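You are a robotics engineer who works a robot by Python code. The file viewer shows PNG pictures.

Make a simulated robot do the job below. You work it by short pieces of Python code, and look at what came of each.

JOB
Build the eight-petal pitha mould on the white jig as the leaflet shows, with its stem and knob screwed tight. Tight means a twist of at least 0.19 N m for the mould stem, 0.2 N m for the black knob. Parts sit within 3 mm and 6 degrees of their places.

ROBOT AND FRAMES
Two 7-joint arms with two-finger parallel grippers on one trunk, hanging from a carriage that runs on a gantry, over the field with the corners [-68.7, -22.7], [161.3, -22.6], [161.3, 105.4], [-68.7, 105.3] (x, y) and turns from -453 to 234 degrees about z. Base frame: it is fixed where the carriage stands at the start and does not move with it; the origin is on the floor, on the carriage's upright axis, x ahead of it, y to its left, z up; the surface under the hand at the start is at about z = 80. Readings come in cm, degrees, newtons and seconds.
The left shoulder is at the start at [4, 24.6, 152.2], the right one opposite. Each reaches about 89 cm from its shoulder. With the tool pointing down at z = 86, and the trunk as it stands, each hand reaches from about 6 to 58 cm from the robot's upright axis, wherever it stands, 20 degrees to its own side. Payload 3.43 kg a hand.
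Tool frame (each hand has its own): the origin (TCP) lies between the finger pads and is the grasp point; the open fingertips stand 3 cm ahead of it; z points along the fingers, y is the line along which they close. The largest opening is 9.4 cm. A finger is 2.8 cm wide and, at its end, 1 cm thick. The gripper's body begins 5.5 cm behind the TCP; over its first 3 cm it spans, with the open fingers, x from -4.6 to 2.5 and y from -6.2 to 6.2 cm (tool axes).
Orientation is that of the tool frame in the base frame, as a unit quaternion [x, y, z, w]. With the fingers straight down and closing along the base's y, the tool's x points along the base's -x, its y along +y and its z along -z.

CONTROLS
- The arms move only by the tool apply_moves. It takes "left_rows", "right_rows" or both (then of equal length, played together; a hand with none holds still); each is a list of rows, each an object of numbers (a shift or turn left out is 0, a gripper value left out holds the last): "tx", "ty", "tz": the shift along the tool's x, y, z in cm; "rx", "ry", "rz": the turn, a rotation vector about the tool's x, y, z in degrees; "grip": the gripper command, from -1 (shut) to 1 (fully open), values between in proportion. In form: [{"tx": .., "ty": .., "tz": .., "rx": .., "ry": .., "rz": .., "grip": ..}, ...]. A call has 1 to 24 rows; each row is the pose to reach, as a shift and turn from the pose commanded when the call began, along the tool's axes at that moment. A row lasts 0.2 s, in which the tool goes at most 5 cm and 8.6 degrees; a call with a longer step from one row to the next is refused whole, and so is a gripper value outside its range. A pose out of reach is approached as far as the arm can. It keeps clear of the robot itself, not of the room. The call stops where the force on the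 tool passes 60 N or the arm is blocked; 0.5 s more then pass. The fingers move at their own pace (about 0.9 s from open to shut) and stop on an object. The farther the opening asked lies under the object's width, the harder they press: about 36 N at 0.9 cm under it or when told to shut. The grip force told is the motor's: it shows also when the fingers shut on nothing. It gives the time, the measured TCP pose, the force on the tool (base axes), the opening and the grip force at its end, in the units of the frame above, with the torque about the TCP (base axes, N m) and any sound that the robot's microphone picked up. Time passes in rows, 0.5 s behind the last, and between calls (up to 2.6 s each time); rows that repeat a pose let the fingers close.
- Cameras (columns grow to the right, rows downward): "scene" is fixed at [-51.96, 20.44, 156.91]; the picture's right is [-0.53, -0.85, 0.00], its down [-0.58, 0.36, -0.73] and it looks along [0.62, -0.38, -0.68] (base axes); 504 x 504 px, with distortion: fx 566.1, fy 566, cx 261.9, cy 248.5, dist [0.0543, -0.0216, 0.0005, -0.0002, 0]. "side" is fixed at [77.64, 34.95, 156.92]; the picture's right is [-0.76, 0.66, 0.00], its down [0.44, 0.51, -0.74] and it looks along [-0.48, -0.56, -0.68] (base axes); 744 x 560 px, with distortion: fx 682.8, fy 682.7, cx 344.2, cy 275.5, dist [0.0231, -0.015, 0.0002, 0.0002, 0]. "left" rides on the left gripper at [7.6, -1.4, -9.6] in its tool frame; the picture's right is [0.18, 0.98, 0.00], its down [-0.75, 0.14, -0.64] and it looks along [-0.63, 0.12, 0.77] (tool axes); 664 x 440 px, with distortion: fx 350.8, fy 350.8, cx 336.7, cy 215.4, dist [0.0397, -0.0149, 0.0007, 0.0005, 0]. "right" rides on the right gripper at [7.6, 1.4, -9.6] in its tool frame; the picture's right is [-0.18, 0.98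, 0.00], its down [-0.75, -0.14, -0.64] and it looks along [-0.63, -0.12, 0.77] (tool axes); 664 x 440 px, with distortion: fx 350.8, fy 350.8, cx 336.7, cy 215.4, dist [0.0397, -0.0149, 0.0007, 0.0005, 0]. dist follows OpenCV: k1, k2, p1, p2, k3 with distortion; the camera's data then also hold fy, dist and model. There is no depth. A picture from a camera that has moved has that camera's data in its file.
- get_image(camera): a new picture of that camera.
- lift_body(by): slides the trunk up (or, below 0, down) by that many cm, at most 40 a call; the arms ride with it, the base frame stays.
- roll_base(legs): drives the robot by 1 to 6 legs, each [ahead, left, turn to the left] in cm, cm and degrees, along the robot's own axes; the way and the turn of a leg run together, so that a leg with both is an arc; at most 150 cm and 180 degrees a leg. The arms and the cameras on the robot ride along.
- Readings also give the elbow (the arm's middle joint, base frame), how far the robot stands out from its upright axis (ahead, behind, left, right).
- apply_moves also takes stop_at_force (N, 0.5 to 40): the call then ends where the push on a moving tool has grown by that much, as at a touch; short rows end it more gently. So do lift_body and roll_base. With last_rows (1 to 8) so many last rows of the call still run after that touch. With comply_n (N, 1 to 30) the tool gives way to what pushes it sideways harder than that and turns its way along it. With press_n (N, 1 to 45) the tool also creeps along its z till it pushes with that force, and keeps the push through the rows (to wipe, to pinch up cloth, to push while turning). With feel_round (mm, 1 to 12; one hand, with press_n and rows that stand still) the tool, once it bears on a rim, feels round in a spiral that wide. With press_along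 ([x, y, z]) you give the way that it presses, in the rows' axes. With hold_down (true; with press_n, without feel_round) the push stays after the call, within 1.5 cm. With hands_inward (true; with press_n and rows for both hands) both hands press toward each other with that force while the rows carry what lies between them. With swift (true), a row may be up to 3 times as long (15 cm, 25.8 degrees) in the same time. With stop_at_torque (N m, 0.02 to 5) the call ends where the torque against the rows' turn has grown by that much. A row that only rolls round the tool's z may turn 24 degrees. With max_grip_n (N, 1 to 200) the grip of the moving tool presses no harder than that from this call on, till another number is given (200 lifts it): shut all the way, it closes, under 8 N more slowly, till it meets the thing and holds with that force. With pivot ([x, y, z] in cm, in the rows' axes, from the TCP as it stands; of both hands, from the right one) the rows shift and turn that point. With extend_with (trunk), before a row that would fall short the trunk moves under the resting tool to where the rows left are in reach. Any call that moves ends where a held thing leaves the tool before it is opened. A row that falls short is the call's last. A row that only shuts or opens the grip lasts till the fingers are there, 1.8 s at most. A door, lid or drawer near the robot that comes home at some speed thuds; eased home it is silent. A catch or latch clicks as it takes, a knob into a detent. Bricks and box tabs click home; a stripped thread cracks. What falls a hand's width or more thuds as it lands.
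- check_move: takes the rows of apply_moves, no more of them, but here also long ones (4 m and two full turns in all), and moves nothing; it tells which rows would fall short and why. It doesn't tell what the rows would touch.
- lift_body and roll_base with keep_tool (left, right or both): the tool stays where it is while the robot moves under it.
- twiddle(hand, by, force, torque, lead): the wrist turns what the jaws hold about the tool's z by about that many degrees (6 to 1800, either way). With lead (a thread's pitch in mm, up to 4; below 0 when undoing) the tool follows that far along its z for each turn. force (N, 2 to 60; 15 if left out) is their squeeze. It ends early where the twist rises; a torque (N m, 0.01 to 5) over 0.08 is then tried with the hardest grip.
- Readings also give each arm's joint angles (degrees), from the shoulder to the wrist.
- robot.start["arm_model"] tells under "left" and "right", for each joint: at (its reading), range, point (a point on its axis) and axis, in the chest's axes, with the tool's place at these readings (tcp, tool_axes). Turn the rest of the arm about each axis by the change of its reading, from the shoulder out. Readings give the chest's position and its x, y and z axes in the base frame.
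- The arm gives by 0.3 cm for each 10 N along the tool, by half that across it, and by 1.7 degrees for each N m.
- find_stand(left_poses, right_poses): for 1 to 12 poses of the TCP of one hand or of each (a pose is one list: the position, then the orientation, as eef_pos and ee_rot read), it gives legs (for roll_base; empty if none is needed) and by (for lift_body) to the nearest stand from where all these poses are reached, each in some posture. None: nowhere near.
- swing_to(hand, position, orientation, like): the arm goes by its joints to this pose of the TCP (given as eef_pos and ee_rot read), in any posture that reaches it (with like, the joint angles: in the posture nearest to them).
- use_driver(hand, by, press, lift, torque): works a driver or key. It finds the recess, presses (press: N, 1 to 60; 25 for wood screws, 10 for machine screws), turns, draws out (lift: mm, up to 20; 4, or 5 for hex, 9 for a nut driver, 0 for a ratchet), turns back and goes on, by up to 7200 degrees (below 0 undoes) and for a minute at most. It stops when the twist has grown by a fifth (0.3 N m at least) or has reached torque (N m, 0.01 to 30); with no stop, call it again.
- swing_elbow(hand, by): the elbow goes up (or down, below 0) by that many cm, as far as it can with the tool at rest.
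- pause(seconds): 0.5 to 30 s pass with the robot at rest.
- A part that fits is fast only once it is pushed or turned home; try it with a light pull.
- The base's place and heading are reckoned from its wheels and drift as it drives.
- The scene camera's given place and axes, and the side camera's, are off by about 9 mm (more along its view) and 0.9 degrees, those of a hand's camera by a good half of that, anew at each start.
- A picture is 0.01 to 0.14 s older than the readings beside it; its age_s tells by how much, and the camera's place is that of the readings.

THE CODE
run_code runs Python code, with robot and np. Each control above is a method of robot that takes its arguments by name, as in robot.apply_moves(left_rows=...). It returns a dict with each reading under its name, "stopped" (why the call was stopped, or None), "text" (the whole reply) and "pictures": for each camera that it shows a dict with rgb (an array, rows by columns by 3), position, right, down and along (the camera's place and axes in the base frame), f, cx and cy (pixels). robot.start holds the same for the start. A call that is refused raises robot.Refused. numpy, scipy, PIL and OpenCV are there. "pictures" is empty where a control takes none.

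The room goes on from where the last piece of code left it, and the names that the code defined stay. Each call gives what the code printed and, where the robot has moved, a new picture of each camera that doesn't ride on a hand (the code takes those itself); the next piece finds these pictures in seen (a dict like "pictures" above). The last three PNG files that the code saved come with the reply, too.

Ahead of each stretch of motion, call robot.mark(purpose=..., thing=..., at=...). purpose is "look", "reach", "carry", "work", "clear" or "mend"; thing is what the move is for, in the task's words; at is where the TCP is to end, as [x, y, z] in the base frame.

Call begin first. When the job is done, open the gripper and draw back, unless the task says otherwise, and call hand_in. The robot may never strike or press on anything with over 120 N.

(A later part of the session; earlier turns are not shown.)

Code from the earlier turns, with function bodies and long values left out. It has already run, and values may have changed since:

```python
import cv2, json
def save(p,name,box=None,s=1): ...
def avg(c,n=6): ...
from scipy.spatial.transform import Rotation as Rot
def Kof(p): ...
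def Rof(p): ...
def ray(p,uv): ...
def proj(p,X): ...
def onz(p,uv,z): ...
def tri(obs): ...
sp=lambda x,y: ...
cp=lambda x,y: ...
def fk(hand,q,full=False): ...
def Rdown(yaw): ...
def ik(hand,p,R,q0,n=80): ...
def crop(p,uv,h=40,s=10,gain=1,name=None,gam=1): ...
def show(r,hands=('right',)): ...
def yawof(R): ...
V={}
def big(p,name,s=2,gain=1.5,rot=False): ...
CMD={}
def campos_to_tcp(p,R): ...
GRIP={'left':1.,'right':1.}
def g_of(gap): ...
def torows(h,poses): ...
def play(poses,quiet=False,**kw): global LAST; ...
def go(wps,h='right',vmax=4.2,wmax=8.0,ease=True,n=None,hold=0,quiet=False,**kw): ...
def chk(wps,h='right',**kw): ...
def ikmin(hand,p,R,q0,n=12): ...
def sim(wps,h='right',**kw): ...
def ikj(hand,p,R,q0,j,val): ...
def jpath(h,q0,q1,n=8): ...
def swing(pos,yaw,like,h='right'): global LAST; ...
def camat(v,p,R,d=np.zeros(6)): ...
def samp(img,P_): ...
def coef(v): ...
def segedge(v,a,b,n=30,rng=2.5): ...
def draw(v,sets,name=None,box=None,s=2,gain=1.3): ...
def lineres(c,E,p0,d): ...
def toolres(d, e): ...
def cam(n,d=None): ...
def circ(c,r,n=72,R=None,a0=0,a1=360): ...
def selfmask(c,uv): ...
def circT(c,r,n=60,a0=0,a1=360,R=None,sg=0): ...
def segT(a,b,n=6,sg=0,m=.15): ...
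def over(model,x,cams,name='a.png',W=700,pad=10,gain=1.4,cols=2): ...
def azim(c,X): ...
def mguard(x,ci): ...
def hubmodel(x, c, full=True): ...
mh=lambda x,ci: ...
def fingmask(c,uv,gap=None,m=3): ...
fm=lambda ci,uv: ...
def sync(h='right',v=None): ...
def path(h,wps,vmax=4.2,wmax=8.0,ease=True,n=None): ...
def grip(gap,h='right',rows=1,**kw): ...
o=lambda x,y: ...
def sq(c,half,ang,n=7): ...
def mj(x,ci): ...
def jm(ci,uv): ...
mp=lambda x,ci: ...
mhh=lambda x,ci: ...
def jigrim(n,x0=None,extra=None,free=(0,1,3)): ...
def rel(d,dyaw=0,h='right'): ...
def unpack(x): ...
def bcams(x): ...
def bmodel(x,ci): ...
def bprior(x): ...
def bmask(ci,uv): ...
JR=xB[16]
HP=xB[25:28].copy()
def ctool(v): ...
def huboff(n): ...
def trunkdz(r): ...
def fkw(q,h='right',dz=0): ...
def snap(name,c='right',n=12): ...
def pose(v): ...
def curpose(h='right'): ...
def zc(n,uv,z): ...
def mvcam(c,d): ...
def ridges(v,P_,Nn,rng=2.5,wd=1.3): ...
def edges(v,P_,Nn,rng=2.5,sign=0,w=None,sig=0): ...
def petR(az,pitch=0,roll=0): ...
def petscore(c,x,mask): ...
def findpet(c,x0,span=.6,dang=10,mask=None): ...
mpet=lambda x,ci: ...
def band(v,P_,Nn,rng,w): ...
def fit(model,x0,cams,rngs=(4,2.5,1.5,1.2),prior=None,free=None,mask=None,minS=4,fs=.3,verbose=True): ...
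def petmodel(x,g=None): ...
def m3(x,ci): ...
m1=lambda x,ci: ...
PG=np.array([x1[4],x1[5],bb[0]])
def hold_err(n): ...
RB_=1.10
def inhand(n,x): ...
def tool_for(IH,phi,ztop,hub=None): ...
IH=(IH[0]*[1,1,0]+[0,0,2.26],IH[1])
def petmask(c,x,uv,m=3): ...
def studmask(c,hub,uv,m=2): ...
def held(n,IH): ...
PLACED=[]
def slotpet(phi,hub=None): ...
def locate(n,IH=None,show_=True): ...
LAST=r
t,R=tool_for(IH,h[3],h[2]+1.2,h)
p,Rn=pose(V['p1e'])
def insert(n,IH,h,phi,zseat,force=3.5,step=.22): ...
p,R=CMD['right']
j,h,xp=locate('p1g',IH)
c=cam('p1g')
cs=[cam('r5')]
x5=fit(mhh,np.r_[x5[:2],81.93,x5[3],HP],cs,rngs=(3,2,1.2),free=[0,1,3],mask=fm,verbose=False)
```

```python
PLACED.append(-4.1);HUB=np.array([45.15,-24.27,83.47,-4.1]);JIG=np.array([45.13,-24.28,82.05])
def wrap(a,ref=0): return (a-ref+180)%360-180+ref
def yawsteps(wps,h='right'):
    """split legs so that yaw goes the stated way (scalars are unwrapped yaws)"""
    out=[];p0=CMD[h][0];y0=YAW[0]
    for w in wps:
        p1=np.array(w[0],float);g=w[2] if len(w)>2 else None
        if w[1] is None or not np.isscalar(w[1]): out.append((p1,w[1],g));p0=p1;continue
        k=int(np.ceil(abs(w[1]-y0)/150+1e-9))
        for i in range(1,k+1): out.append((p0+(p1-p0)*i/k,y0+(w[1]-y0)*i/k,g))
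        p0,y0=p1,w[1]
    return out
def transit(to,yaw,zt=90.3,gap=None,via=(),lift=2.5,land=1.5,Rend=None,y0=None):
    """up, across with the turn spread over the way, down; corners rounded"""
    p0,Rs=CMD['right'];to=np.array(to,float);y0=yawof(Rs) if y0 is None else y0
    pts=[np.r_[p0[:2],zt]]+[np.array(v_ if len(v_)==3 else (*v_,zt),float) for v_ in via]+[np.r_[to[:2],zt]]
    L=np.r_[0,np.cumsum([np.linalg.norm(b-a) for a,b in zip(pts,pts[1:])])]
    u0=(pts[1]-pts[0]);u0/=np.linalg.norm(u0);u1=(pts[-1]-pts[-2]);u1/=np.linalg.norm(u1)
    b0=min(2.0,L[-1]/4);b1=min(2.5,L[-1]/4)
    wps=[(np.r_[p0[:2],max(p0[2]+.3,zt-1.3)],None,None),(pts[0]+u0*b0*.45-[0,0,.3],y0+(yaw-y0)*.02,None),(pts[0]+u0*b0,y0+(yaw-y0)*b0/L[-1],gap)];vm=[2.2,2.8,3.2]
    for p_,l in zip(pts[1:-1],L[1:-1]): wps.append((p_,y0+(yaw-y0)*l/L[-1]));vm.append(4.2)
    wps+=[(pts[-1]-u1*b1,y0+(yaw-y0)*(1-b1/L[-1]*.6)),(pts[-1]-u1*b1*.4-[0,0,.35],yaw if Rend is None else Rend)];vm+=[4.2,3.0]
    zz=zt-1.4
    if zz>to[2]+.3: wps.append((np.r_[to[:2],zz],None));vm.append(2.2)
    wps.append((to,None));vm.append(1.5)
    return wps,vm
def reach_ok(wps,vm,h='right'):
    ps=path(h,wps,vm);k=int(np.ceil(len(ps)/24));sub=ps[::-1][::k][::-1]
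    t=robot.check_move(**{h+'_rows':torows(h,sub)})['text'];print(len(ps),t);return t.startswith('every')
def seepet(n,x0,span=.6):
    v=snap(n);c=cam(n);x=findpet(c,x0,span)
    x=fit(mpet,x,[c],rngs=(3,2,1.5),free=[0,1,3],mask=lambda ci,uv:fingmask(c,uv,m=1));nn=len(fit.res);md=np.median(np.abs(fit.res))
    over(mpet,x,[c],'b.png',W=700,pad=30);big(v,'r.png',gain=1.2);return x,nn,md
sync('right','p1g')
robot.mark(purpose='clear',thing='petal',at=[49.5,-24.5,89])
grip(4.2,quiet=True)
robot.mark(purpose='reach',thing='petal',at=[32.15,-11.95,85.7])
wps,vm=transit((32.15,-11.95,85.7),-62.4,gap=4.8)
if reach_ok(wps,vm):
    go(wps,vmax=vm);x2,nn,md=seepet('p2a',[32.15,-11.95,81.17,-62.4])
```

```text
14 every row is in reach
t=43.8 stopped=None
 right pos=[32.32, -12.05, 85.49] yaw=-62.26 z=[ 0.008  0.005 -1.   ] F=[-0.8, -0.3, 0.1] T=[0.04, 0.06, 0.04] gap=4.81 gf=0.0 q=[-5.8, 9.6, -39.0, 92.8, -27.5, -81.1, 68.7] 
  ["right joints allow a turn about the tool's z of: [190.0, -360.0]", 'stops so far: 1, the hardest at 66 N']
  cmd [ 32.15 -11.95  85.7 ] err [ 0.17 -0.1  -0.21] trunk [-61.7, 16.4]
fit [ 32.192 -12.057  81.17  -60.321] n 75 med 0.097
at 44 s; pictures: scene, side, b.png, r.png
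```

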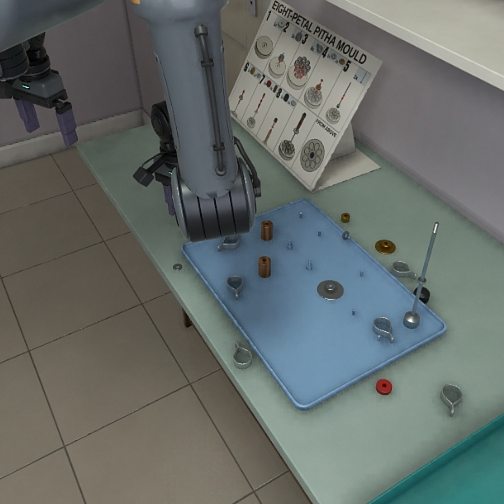

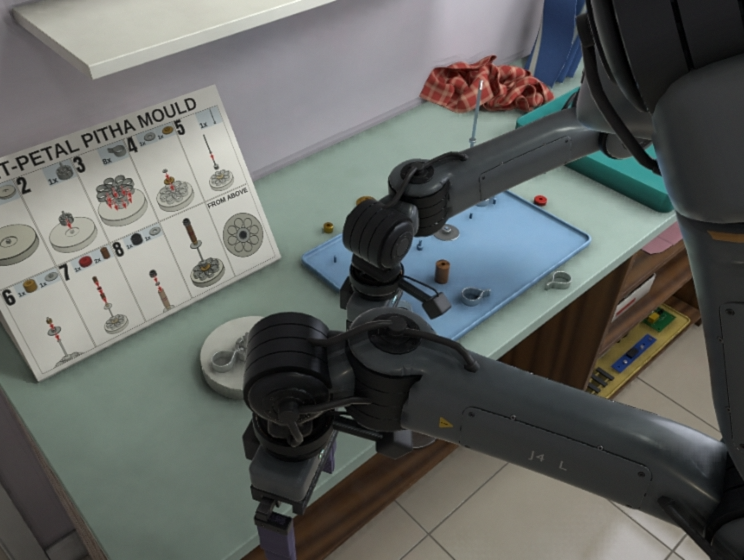

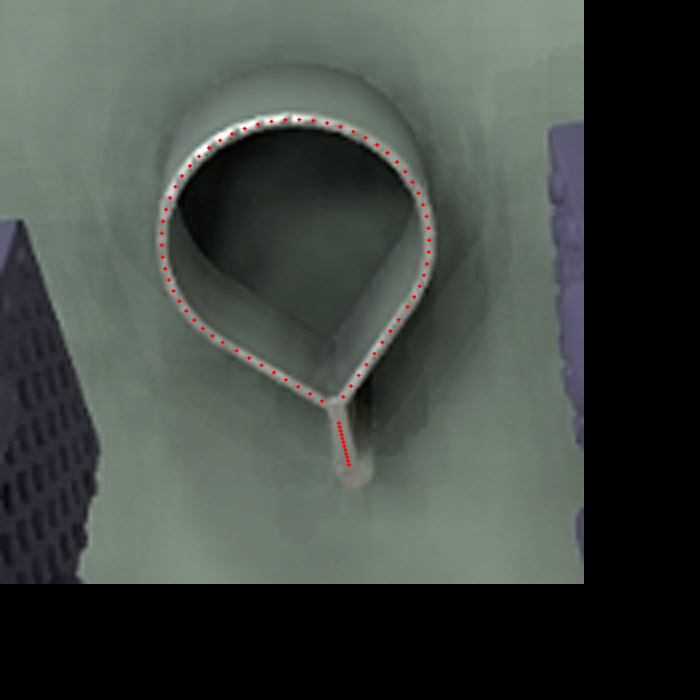

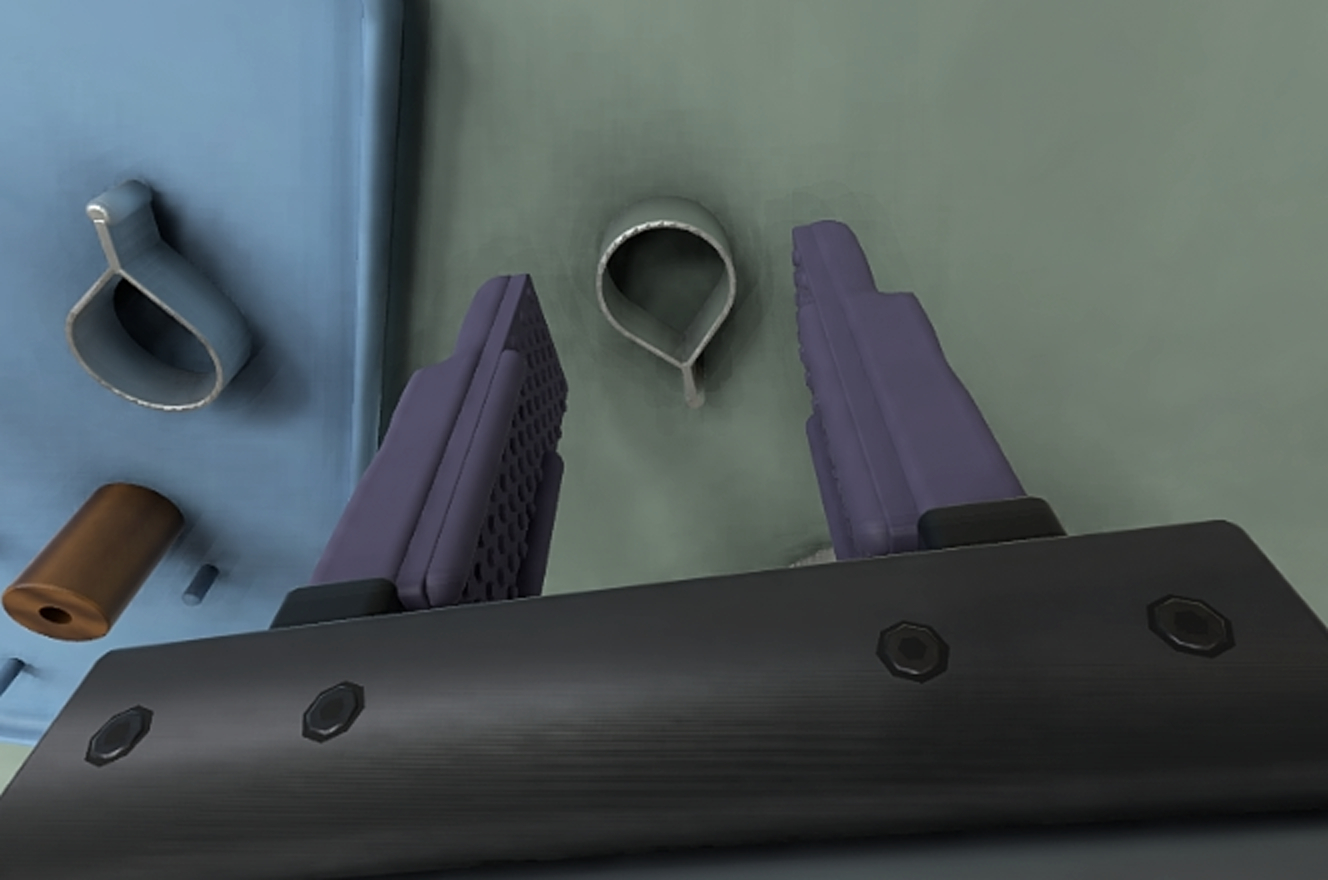

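```python
def pickpet(tag,x,mode,depth,R=None,off=None,gap=4.0):
    global IH
    sync('right',tag+'a')
    yaw=wrap(x[3]+(180 if mode=='B' else 0),yawof(CMD['right'][1]))
    t=np.r_[x[:2],x[2]+3-depth] if off is None else x[:3]+off
    robot.mark(purpose='reach',thing='petal',at=[float(a) for a in t])
    go([(t,yaw if R is None else R,gap)],vmax=.5,ease=False,stop_at_force=5)
    if LAST['stopped']: return None
    grip(0,max_grip_n=22)
    v=snap(tag+'b');c=cam(tag+'b');mk=lambda ci,uv:fingmask(c,uv,m=0)
    xs=findpet(c,x[:4],.28,5)
    xa=fit(mpet,xs,[c],rngs=(3,2,1.5),free=[0,1,2,3],mask=mk)
    xa[2]=(xa[2]+x[2])/2
    xa=fit(mpet,xa,[c],rngs=(1.5,),free=[0,1,3],mask=mk);nn=len(fit.res);md=np.median(np.abs(fit.res))
    over(mpet,xa,[c],'b.png',W=700,pad=30)
    IH=inhand(tag+'b',xa);print('in hand',IH[0],Rot.from_matrix(IH[1]).as_euler('ZYX',degrees=True));sync('right',tag+'b')
    return xa if (nn>40 and md<.3 and 2.6<LAST['right_finger_gap']<3.1) else None
def carrypet(tag,phi,yaw,via=(),zt=90.3,y0=None):
    t,R=tool_for(IH,phi,HUB[2]+1.3+.55)
    wps,vm=transit(t,yaw,zt=zt,via=via,Rend=R,y0=y0)
    if not reach_ok(wps,vm): return False
    robot.mark(purpose='carry',thing='petal',at=[float(a) for a in t-[0,0,1.8]])
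    go(wps,vmax=vm)
    if LAST['stopped']: return False
    snap(tag+'c');j,h,xp=locate(tag+'c',IH);big(V[tag+'c'],'r.png',gain=1.2)
    t,R=tool_for(IH,phi,h[2]+1.3,h);p,Rn=pose(V[tag+'c']);print('shift',t-p,Rot.from_matrix(R@Rn.T).as_rotvec(degrees=True))
    return j,h,xp
xa=pickpet('p2',x2,'A',.82)
if xa is not None: res=carrypet('p2',175.9,-4.1)
```

```text
t=45.7 stopped=None
 right pos=[32.14, -12.26, 83.44] yaw=-60.67 z=[-0.002  0.001 -1.   ] F=[-0.8, 0.3, 0.8] T=[-0.01, 0.0, -0.02] gap=4.01 gf=0.0 q=[-3.5, 10.7, -42.1, 88.5, -26.1, -77.6, 68.3] 
  ["right joints allow a turn about the tool's z of: [170.0, -350.0]", 'stops so far: 1, the hardest at 66 N']
  cmd [ 32.192 -12.057  83.35 ] err [-0.052 -0.203  0.09 ] trunk [-61.7, 16.4]
t=46.7 stopped=None
 right pos=[32.14, -12.26, 83.44] yaw=-60.67 z=[-0.002  0.001 -1.   ] F=[0.1, -0.1, 0.0] T=[0.02, 0.0, -0.03] gap=2.92 gf=19.6 q=[-3.5, 10.7, -42.1, 88.5, -26.0, -77.6, 68.3] 
  ["right joints allow a turn about the tool's z of: [170.0, -350.0]", 'stops so far: 1, the hardest at 66 N']
  cmd [ 32.192 -12.057  83.35 ] err [-0.052 -0.203  0.09 ] trunk [-61.7, 16.4]
fit [ 32.056 -12.093  81.188 -59.977] n 56 med 0.11
fit [ 32.058 -12.098  81.179 -59.996] n 56 med 0.097
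in hand [ 0.011 -0.035  2.215] [ 179.404    0.043 -179.898]
13 every row is in reach
t=49.8 stopped=None
 right pos=[41.0, -24.02, 87.51] yaw=-4.47 z=[ 0.     0.002 -1.   ] F=[-0.1, 0.3, 0.0] T=[-0.01, -0.03, 0.03] gap=2.92 gf=20.3 q=[18.5, 0.2, -33.0, 66.5, -52.3, -77.1, 27.0] 
  ["right joints allow a turn about the tool's z of: [170.0, -290.0]", 'stops so far: 1, the hardest at 66 N']
  cmd [ 40.899 -23.927  87.535] err [ 0.101 -0.093 -0.025] trunk [-61.7, 16.4]
fit [ 45.321 -24.228  82.106] n 119 med 0.214
fit [ 45.245 -24.19   83.526  -4.351   1.982   1.434   0.172] n 57 med 0.215
hub-jig [-0.076  0.038]
shift [ 0.03   0.119 -0.422] [-0.183 -0.019 -0.25 ]
at 50 s; pictures: scene, side, b.png, a.png, r.png
```

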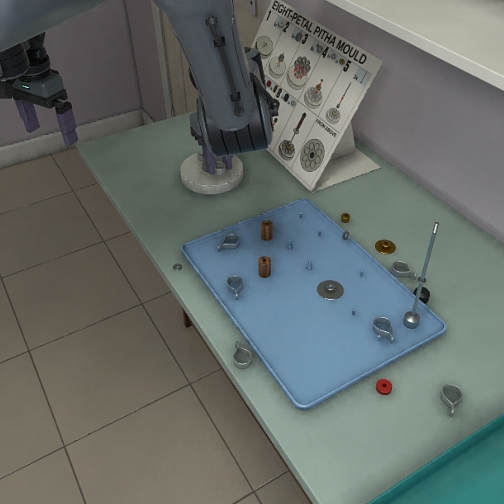

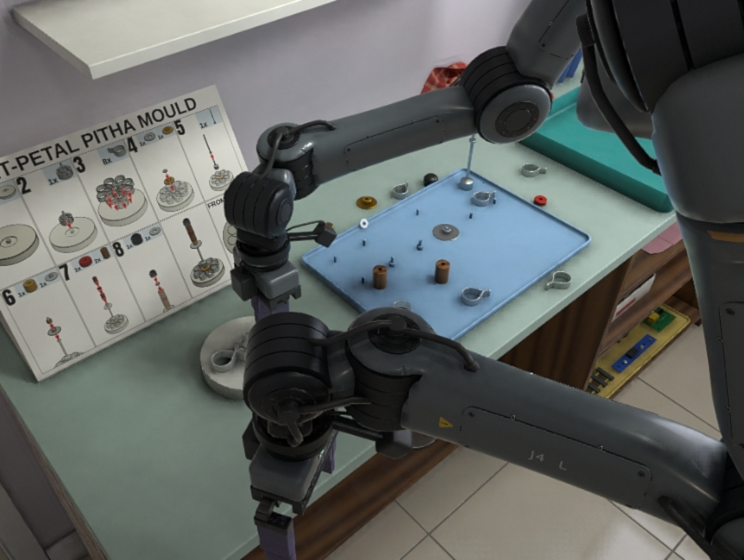

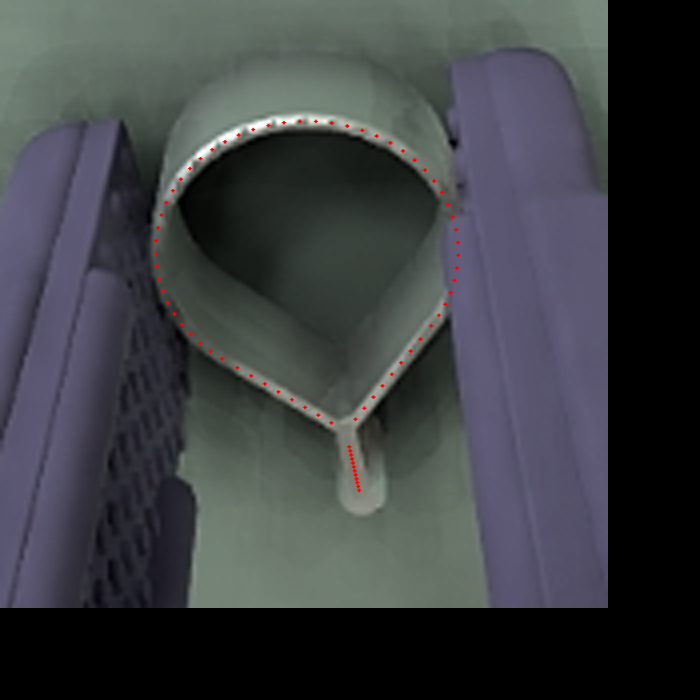

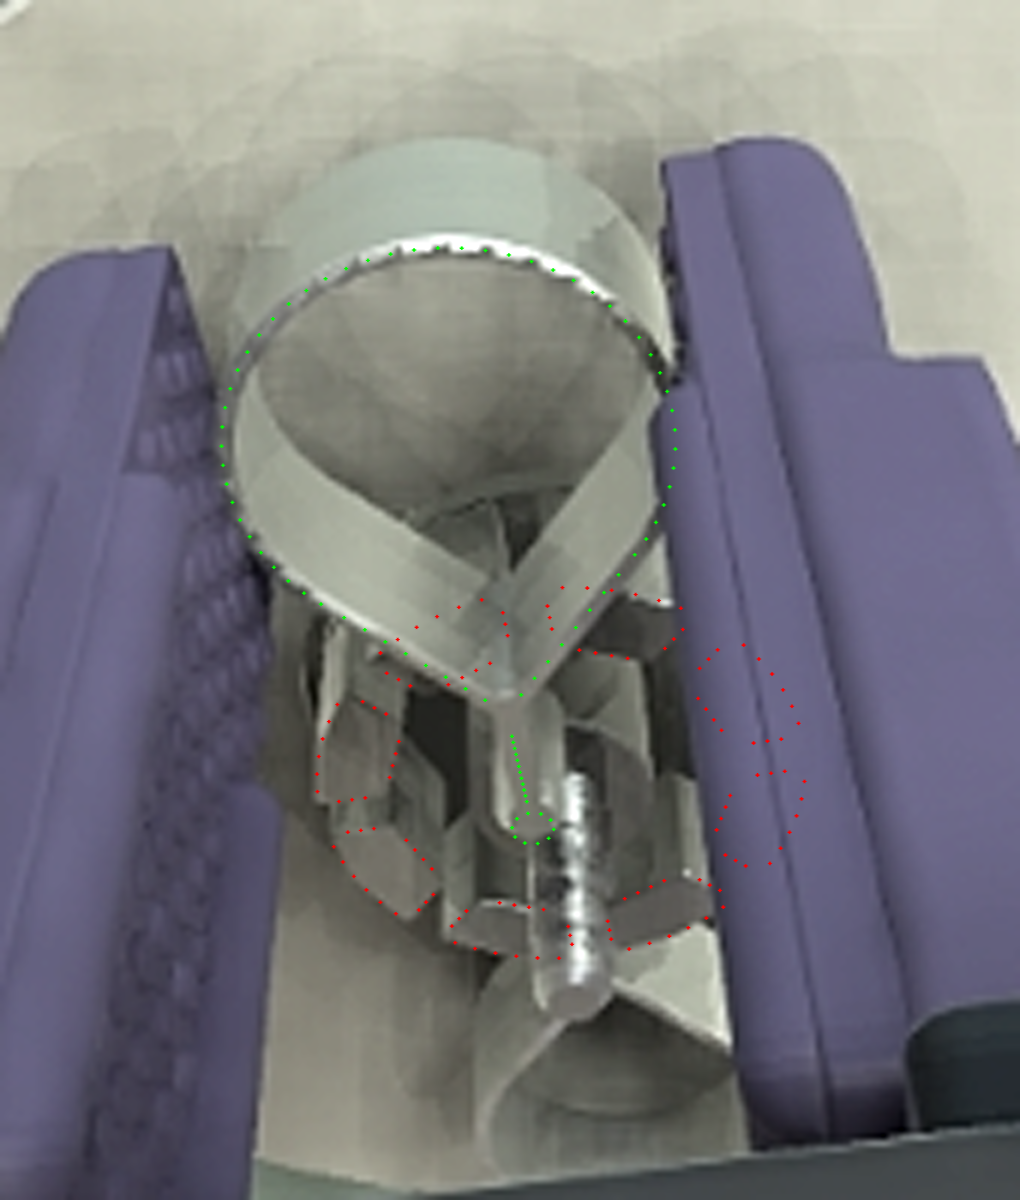

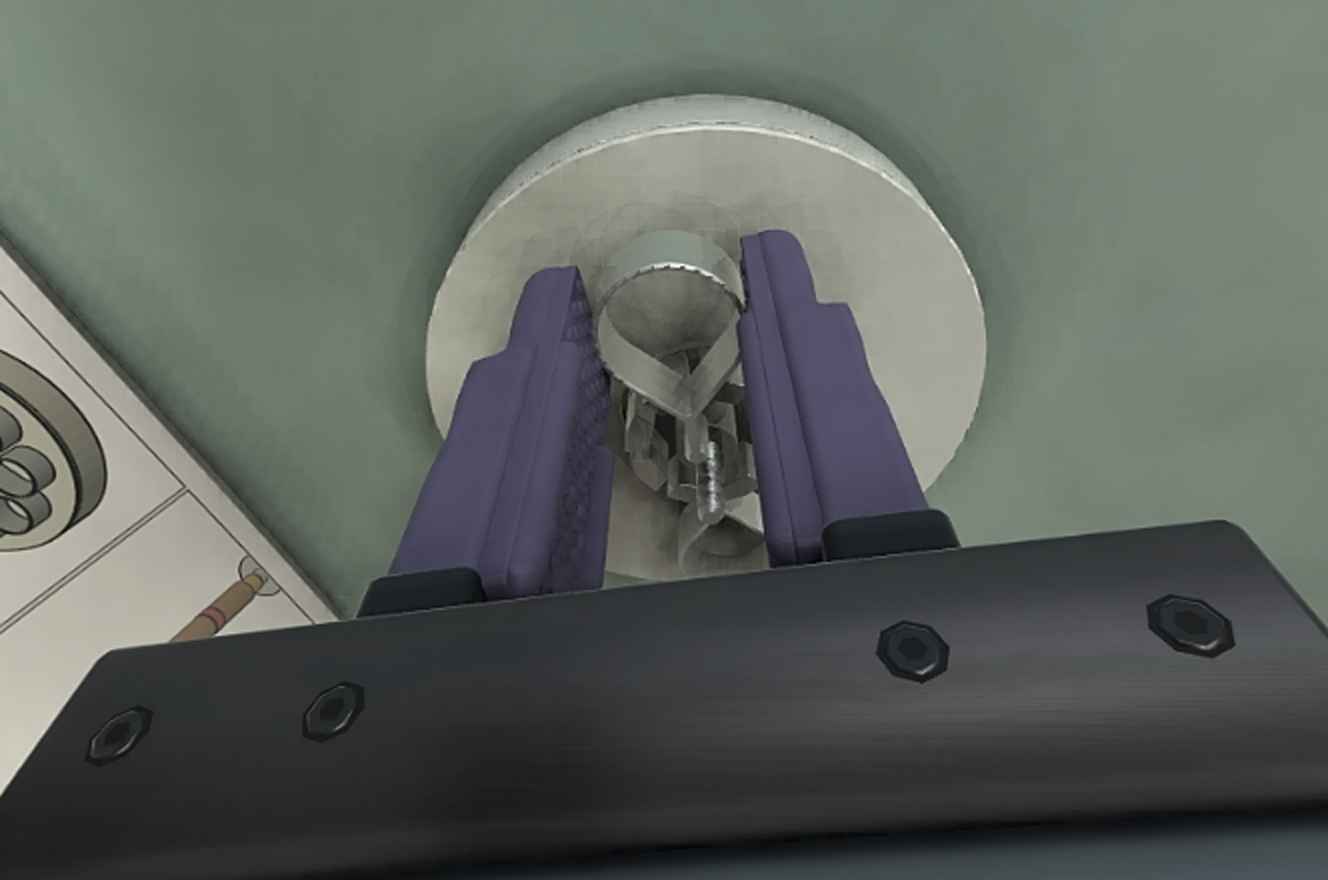

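```python
def rimmodel(c,x):
    d=np.linalg.norm(c['position'][:2]-JIG[:2]);a=azim(c,JIG)
    w=np.degrees(np.arccos(min(1,JR/d)))
    if d<JR+1.5: return [circT(x[:3],JR,240,a+(w+25 if d>JR-1.5 else 0),a+360-(w+25 if d>JR-1.5 else 0))]
    return [circT(x[:3],JR,200,a+w+12,a+348-w),circT((x[0],x[1],x[2]-x[3]),JR,70,a-w+12,a+w-12)]
c=cam('p2c');xp=held('p2c',IH)
for fr in ([0,1,2,3],):
    j=fit(lambda x,ci:rimmodel(c,x),[45.3,-24.23,82.1,2.1],[c],rngs=(5,3,1.5),free=fr,mask=lambda ci,uv:fingmask(c,uv)&petmask(c,xp,uv))
draw(c,[proj(c,k[0]) for k in rimmodel(c,j)],'b.png',(200,30,510,310),4)
x0=np.r_[j[:2],j[2]+1.42,-4.1,HP];mk=lambda ci,uv:fingmask(c,uv)&petmask(c,xp,uv)&studmask(c,x0,uv)
fit(mhh,x0,[c],rngs=(3,2,1.2),free=[0,1],mask=mk);fit(mhh,x0,[c],rngs=(3,2,1.2),free=[2],mask=mk)
JH=j[3]
```

```text
fit [ 45.269 -24.21   82.088   2.303] n 135 med 0.106
fit [ 45.259 -24.193  83.508  -4.1     1.982   1.434   0.172] n 58 med 0.219
fit [ 45.269 -24.21   83.499  -4.1     1.982   1.434   0.172] n 57 med 0.302
at 50 s; pictures: b.png
```

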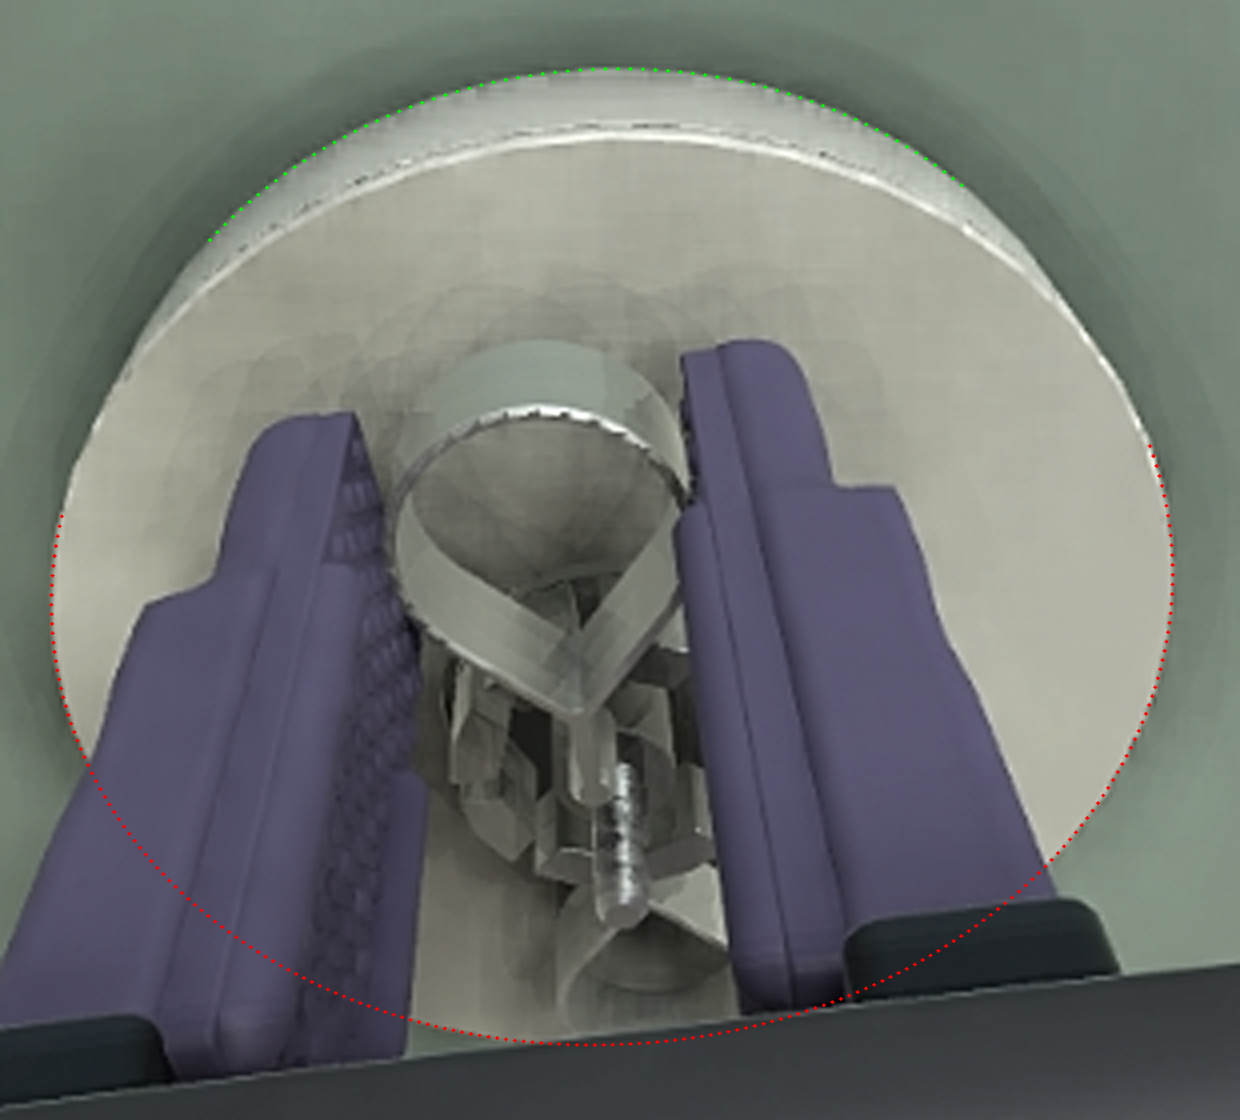

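```python
PH=1.4;ZT=79.78
def petmask(c,x,uv,m=3):
    R=petR(*x[3:6]) if len(x)>=6 else petR(x[3]);ok=np.ones(len(uv),bool);c_=np.array(x[:3]);dn=R@np.array([0,0,-PH])
    ring=np.vstack([circ(c_,1.5,16,R),c_+R@np.array([2.15,0,0])]);tab=np.array([c_+R@np.array([u,w,0]) for u in(2,PG[2]+.25) for w in(-.25,.25)])
    for B in(ring,tab):
        hull=cv2.convexHull(proj(c,np.vstack([B,B+dn])).astype(np.float32))
        ok&=np.array([cv2.pointPolygonTest(hull,(float(a),float(b)),True)<-m for a,b in uv])
    return ok
def slotpet(phi,hub=None):
    hub=HUB if hub is None else hub;u=np.array([np.cos(np.radians(phi)),np.sin(np.radians(phi)),0])
    return np.r_[hub[:3]+u*(RB_+PG[2]),phi+180]
def locate(n,IH=None,show_=True):
    c=cam(n);xp=held(n,IH) if IH is not None else None
    def mk(ci,uv):
        ok=fingmask(c,uv)
        if xp is not None: ok&=petmask(c,xp,uv)
        return ok
    def mk2(ci,uv):
        ok=mk(ci,uv)
        for ph in PLACED: ok&=petmask(c,slotpet(ph),uv,2)
        return ok
    j=fit(lambda x,ci:rimmodel(c,x),np.r_[JIG,2.3],[c],rngs=(8,4,2,1.2),free=[0,1,2],mask=mk2)
    x0=np.r_[j[:2],j[2]+1.42,HUB[3],HP]
    h=fit(mhh,x0,[c],rngs=(2.5,1.5,1.2),free=[0,1,3],mask=lambda ci,uv:mk(ci,uv)&studmask(c,x0,uv),prior=lambda x:[(x[3]-HUB[3])/.25])
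    print('hub-jig',h[:2]-j[:2])
    if show_:
        sets=[proj(c,np.vstack([k[0] for k in hubmodel(h,None)]))]
        if xp is not None: sets.append(proj(c,np.vstack([k[0] for k in petmodel(xp)]+[circ(xp[:3]+petR(*xp[3:6])@np.array([PG[2],0,0]),.15,10)])))
        P_=np.vstack(sets);m=(P_.min(0)+P_.max(0))/2;m[1]=max(m[1],100);draw(c,sets,'a.png',(m[0]-85,m[1]-100,m[0]+85,m[1]+100),5,1.5)
    return j,h,xp
def shiftfor(n,h,phi):
    t,R=tool_for(IH,phi,h[2]+PH,h);p,Rn=pose(V[n]);d=t-p;w=Rot.from_matrix(R@Rn.T).as_rotvec(degrees=True)
    # keep the tilt as it is; aim the bead, not the TCP
    Rz=Rot.from_euler('z',w[2],degrees=True).as_matrix();b=IH[0]+IH[1]@np.array([PG[2]-.3,0,-PH])
    d=(t+R@b)-(p+Rz@Rn@b);print('shift',d,'rot',w);return d,w[2]
def seat(tag,phi,zleft=0.0,force=3.5,step=.22):
    j,h,xp=locate(tag+'c',IH);d,dy=shiftfor(tag+'c',h,phi)
    robot.mark(purpose='carry',thing='petal',at=[float(a) for a in CMD['right'][0]+d-[0,0,PH-zleft]])
    n=tag+'c'
    for k,zz in enumerate((.16,.08)):
        if k and np.linalg.norm(d[:2])<.07: break
        go([rel([d[0],d[1],min(0,d[2]+zz)],dy)],n=2,ease=False,quiet=True)
        n=tag+'de'[k];snap(n);j,h,xp=locate(n,IH);d,dy=shiftfor(n,h,phi)
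    dz=d[2]-PH+zleft-(.12 if zleft==0 else 0);z0=min(0,d[2]+.08)
    zs=np.r_[z0,np.arange(z0-step*.6,dz+.05,-step),dz]
    robot.mark(purpose='work',thing='petal',at=[float(a) for a in CMD['right'][0]+[d[0],d[1],dz]])
    play({'right':[(*rel([d[0],d[1],z],dy),GRIP['right']) for z in zs]},stop_at_force=force)
    snap(tag+'f');j,h,xp=locate(tag+'f',IH);print('petal top over hub top',xp[2]-h[2]);sync('right',tag+'f')
    return xp[2]-h[2]
up=seat('p2',175.9)
```

```text
fit [ 45.269 -24.209  82.088   2.3  ] n 135 med 0.109
fit [ 45.26  -24.193  83.508  -4.322   1.982   1.434   0.172] n 59 med 0.208
hub-jig [-0.008  0.017]
shift [ 0.047  0.105 -0.339] rot [-0.183 -0.019 -0.25 ]
fit [ 45.278 -24.254  82.15    2.3  ] n 131 med 0.119
fit [ 45.274 -24.233  83.57   -4.156   1.982   1.434   0.172] n 72 med 0.219
hub-jig [-0.005  0.021]
shift [ 0.034 -0.141 -0.194] rot [-0.097  0.02  -0.258]
fit [ 45.266 -24.228  82.049   2.3  ] n 131 med 0.127
fit [ 45.265 -24.207  83.469  -4.455   1.982   1.434   0.172] n 68 med 0.203
hub-jig [-0.001  0.021]
shift [ 0.004 -0.004 -0.083] rot [-0.075 -0.034  0.245]
t=53.5 stopped=stopped in row 9 (right hand): the force on the tool changed by as much as was asked; the commanded pose now lies on the row's line, as far along as the tool got
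 right pos=[41.16, -24.02, 85.96] yaw=-4.93 z=[-0.002  0.    -1.   ] F=[-0.2, 0.1, 0.3] T=[0.01, 0.03, 0.03] gap=2.92 gf=20.0 q=[19.7, 0.9, -36.2, 63.5, -48.6, -73.7, 26.2] 
  ["right joints allow a turn about the tool's z of: [150.0, -290.0]", 'stops so far: 1, the hardest at 66 N', "stopped in row 9 (right hand): the force on the tool changed by as much as was asked; the commanded pose now lies on the row's line, as far along as the tool got"]
  cmd [ 41.16 -24.02  85.96] err [0. 0. 0.] trunk [-61.8, 16.3]
fit [ 45.277 -24.277  82.198   2.3  ] n 128 med 0.112
fit [ 45.268 -24.278  83.618  -3.777   1.982   1.434   0.172] n 76 med 0.207
hub-jig [-0.009 -0.001]
petal top over hub top 0.13780628020171548
at 54 s; pictures: scene, side, a.png
```

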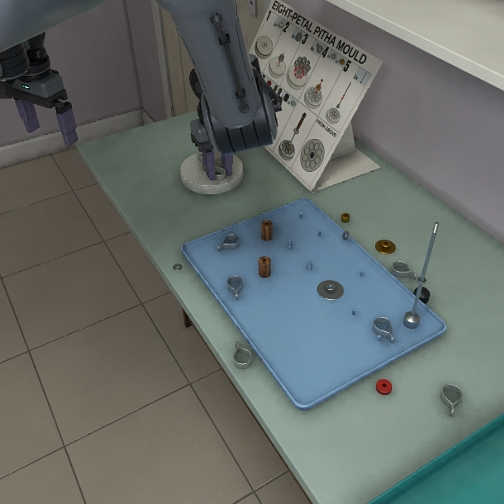

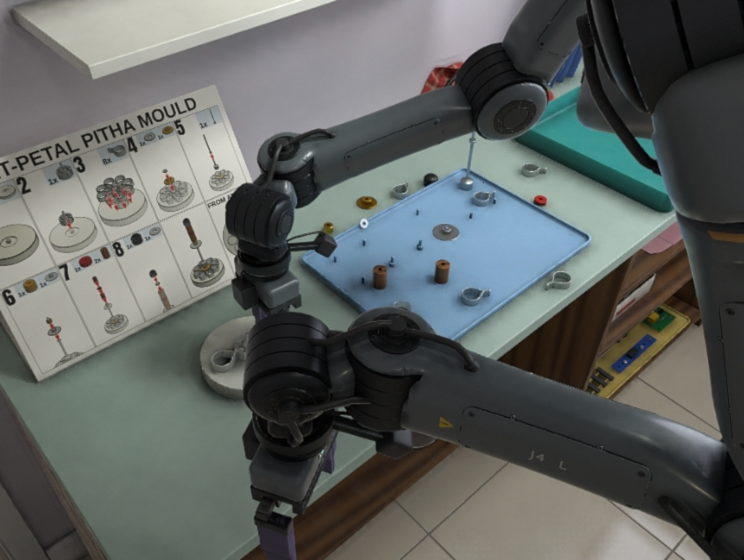

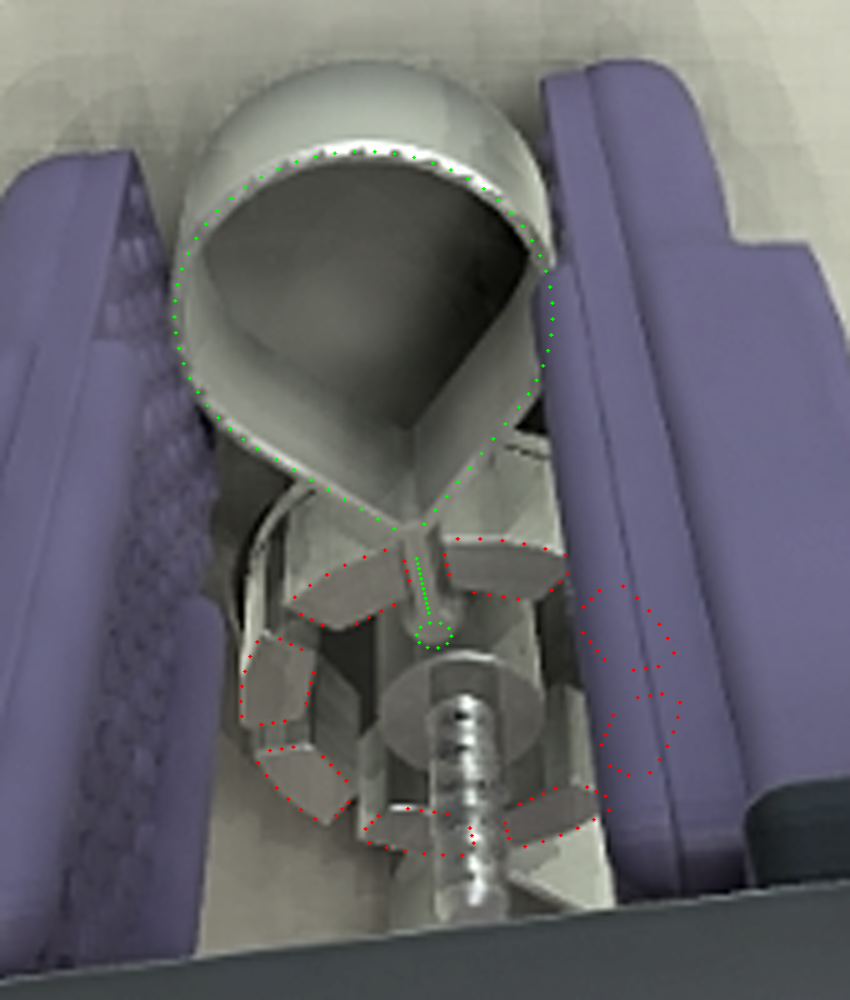

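```python
c=cam('p2f');xp=held('p2f',IH);j,h,_=locate('p2f',IH,False)
a=azim(c,xp);xb=fit(lambda x,ci:[circT((xp[0],xp[1],x[0]),PG[0]+.06,30,a-55,a+55)],[xp[2]-1.3],[c],rngs=(5,3,1.5))
cz=c['position'][2];s=(cz-j[2])/(cz-xb[0]);print('H',xp[2]-xb[0],'scale',s,'true H',(xp[2]-xb[0])*s,'r',PG*s,'top',cz-(cz-xp[2])*s-j[2])
ctr=c['position']+(xp[:3]-c['position'])*s;print('ring radius pos',np.linalg.norm(ctr[:2]-h[:2]),'bead r',np.linalg.norm(ctr[:2]-h[:2])-PG[2]*s)
c=cam('p2b');xp=held('p2b',IH);a=azim(c,xp);xb2=fit(lambda x,ci:[circT((xp[0],xp[1],x[0]),PG[0]+.06,30,a-55,a+55)],[xp[2]-1.3],[c],rngs=(5,3,1.5));print(xp[2]-xb2[0],c['position'][2]-(c['position'][2]-xb2[0])*s)
c=cam('p2f');xs=fit(lambda x,ci:[circT((h[0],h[1],x[0]),x[1],30,a-80,a+80)],[h[2],.75],[c],rngs=(5,3,1.5),free=[0]);print(xs[0]-h[2])
```

```text
fit [ 45.277 -24.277  82.198   2.3  ] n 128 med 0.112
fit [ 45.268 -24.278  83.618  -3.777   1.982   1.434   0.172] n 76 med 0.207
hub-jig [-0.009 -0.001]
fit [82.367] n 28 med 0.186
H 1.3891143222834472 scale 1.013334541907752 true H 1.4076375254285942 r [1.431 2.118 3.22 ] top 1.4076375254285978
ring radius pos 4.1399481846614234 bead r 0.9203754917257947
fit [79.834] n 17 med 0.551
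1.3445631860780338 79.66623766862303
fit [83.731  0.75 ] n 29 med 0.415
0.11236206656663228
at 54 s; pictures: none, as the robot has not moved
```

```python
PG=PG*1.013;RB_=1.08;PLACED.append(175.9);JIG=np.array([45.2,-24.25,82.08]);HUB=np.array([45.2,-24.24,83.5,-4.1])
def letgo(gap=4.0,thing='petal'):
    robot.mark(purpose='clear',thing=thing,at=[float(a) for a in CMD['right'][0]+[0,0,3]]);grip(gap,quiet=True)
def hoverpet(tag,x0,yaw,via=(),gap=4.8,y0=None,zt=90.3):
    to=(x0[0],x0[1],x0[2]+4.5);wps,vm=transit(to,yaw,gap=gap,via=via,y0=y0,zt=zt)
    if not reach_ok(wps,vm): return None
    robot.mark(purpose='reach',thing='petal',at=[float(a) for a in to]);go(wps,vmax=vm)
    if LAST['stopped']: return None
    x,nn,md=seepet(tag+'a',x0);c=cam(tag+'a');fit(mpet,x,[c],rngs=(1.5,),free=[0,1,2,3],mask=lambda ci,uv:fingmask(c,uv,m=1))
    return x if nn>50 and md<.3 else None
letgo()
x3=hoverpet('p3',[22.07,-16.65,81.6,98],-82)
```

```text
16 every row is in reach
t=58.2 stopped=None
 right pos=[22.15, -16.67, 86.09] yaw=-81.72 z=[ 0.003 -0.003 -1.   ] F=[-0.3, 0.0, -0.6] T=[-0.01, -0.04, 0.02] gap=4.85 gf=0.0 q=[-18.7, 12.6, -20.0, 102.8, -27.3, -79.5, 71.0] 
  ["right joints allow a turn about the tool's z of: [190.0, -360.0]", 'stops so far: 1, the hardest at 66 N']
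  cmd [ 22.07 -16.65  86.1 ] err [ 0.08 -0.02 -0.01] trunk [-61.8, 16.3]
fit [ 21.943 -16.677  81.6    97.253] n 76 med 0.083
fit [ 21.943 -16.674  81.605  97.251] n 76 med 0.093
at 58 s; pictures: scene, side, b.png, r.png
```

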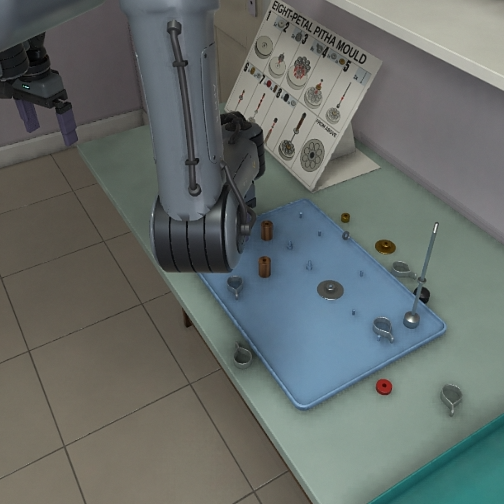

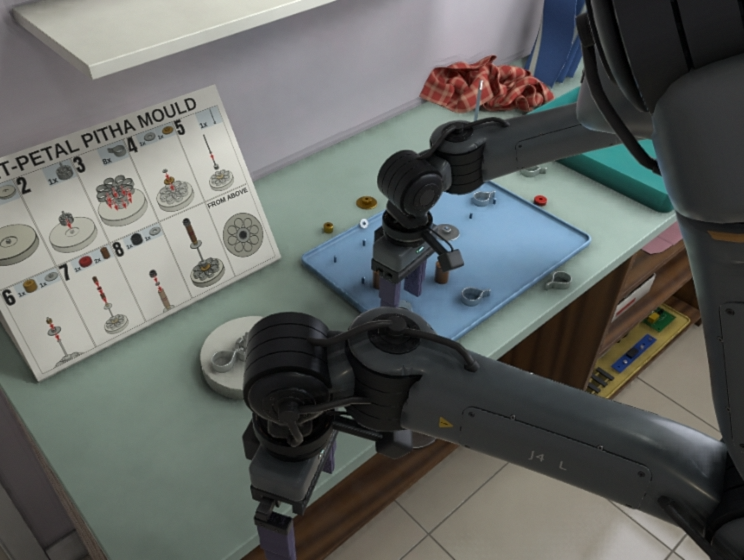

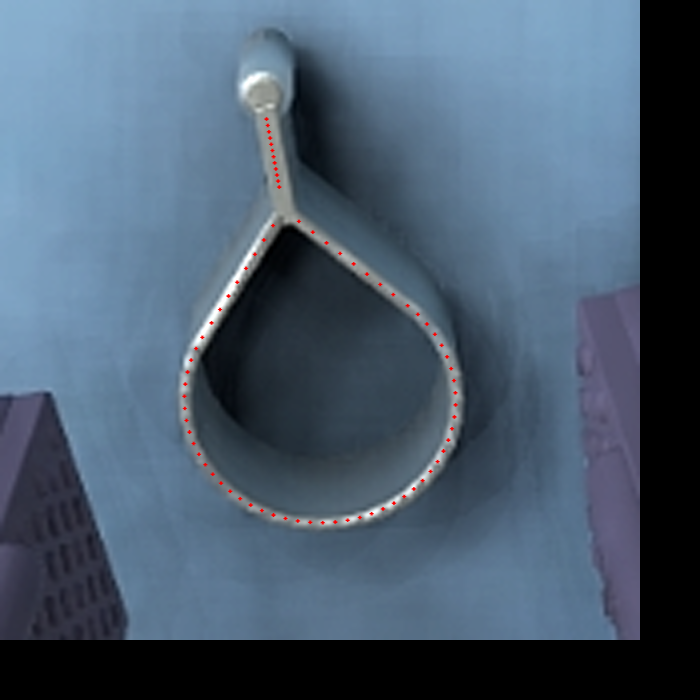

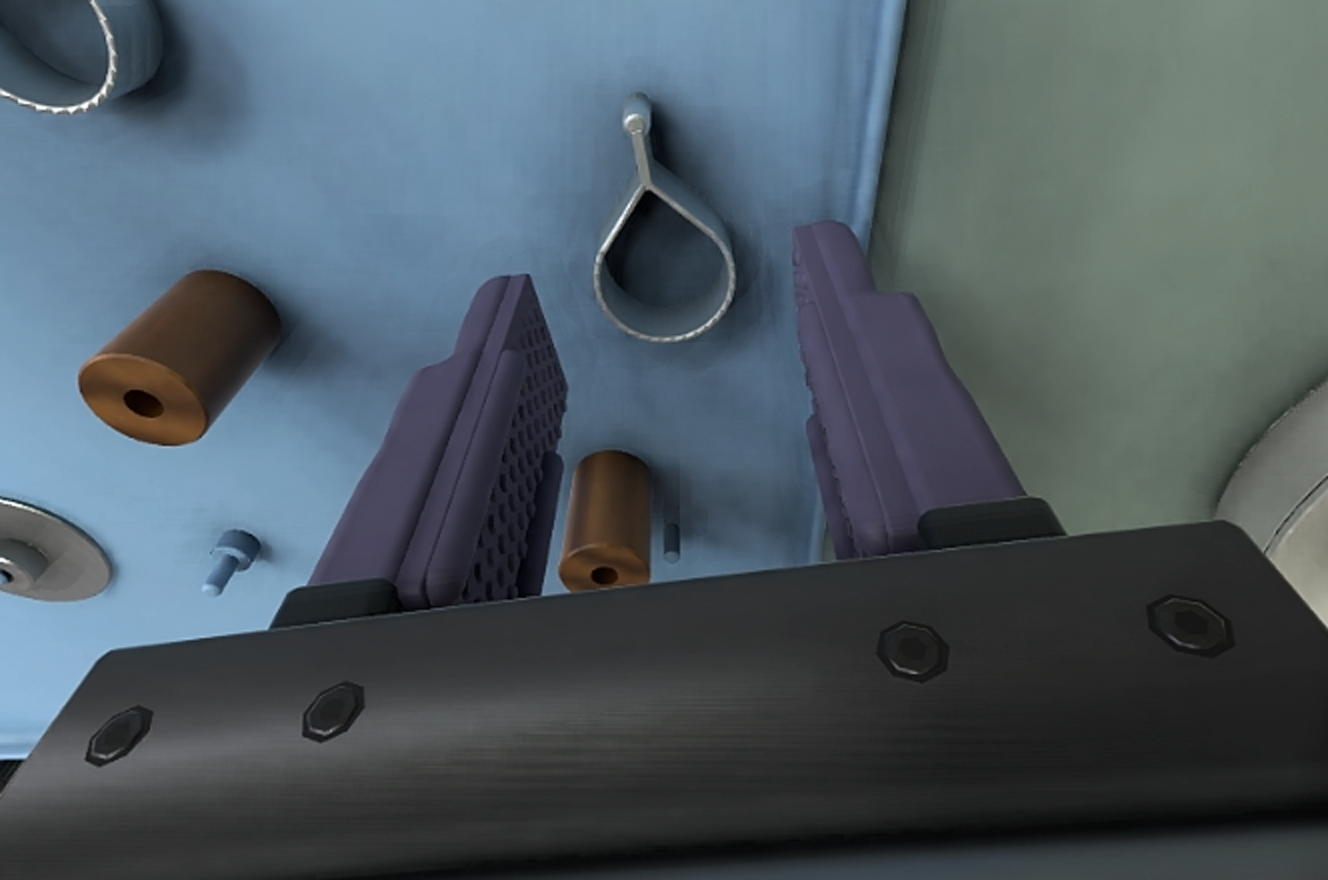

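```python
def carrypet(tag,phi,yaw,via=(),zt=90.3,y0=None):
    t,R=tool_for(IH,phi,HUB[2]+PH+.5)
    wps,vm=transit(t,yaw,zt=zt,via=via,Rend=R,y0=y0)
    if not reach_ok(wps,vm): return False
    robot.mark(purpose='carry',thing='petal',at=[float(a) for a in t-[0,0,1.9]])
    go(wps,vmax=vm)
    if LAST['stopped']: return False
    snap(tag+'c');j,h,xp=locate(tag+'c',IH);big(V[tag+'c'],'r.png',gain=1.2);shiftfor(tag+'c',h,phi)
    return j,h,xp
xa=pickpet('p3',x3,'B',.85)
if xa is not None: res=carrypet('p3',-94.1,-94.1)
```

```text
t=60.0 stopped=None
 right pos=[21.9, -16.76, 83.67] yaw=-83.19 z=[ 0.    -0.006 -1.   ] F=[-0.4, 0.6, 1.0] T=[0.01, -0.01, -0.04] gap=4.03 gf=0.0 q=[-16.5, 14.8, -23.0, 98.3, -26.7, -75.5, 74.8] 
  ["right joints allow a turn about the tool's z of: [160.0, -360.0]", 'stops so far: 1, the hardest at 66 N']
  cmd [ 21.943 -16.677  83.75 ] err [-0.043 -0.083 -0.08 ] trunk [-61.8, 16.3]
t=61.0 stopped=None
 right pos=[21.91, -16.75, 83.68] yaw=-83.03 z=[ 0.    -0.006 -1.   ] F=[0.9, 0.9, -0.4] T=[0.02, -0.01, -0.04] gap=2.92 gf=19.6 q=[-16.5, 14.8, -23.0, 98.3, -26.7, -75.5, 74.8] 
  ["right joints allow a turn about the tool's z of: [160.0, -360.0]", 'stops so far: 1, the hardest at 66 N']
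  cmd [ 21.943 -16.677  83.75 ] err [-0.033 -0.073 -0.07 ] trunk [-61.8, 16.3]
fit [ 21.862 -16.658  81.705  97.3  ] n 58 med 0.103
fit [ 21.861 -16.687  81.652  97.33 ] n 57 med 0.164
in hand [ 0.079 -0.058  2.084] [  -0.33     0.296 -179.971]
12 every row is in reach
t=63.9 stopped=None
 right pos=[44.94, -28.55, 87.46] yaw=-94.30 z=[ 0.001 -0.004 -1.   ] F=[0.1, -0.4, 0.6] T=[-0.01, -0.01, -0.02] gap=2.92 gf=20.4 q=[20.7, -7.7, -27.7, 57.5, -14.9, -78.8, 76.9] 
  ["right joints allow a turn about the tool's z of: [30.0, -360.0]", 'stops so far: 1, the hardest at 66 N']
  cmd [ 44.944 -28.6    87.484] err [-0.004  0.05  -0.024] trunk [-61.8, 16.3]
fit [ 45.049 -24.342  82.125   2.3  ] n 71 med 0.119
fit [ 45.087 -24.309  83.545  -3.906   1.982   1.434   0.172] n 65 med 0.246
hub-jig [0.037 0.033]
shift [-0.149 -0.16  -0.398] rot [-0.06  0.01 -0.12]
at 64 s; pictures: scene, side, b.png, a.png, r.png
```

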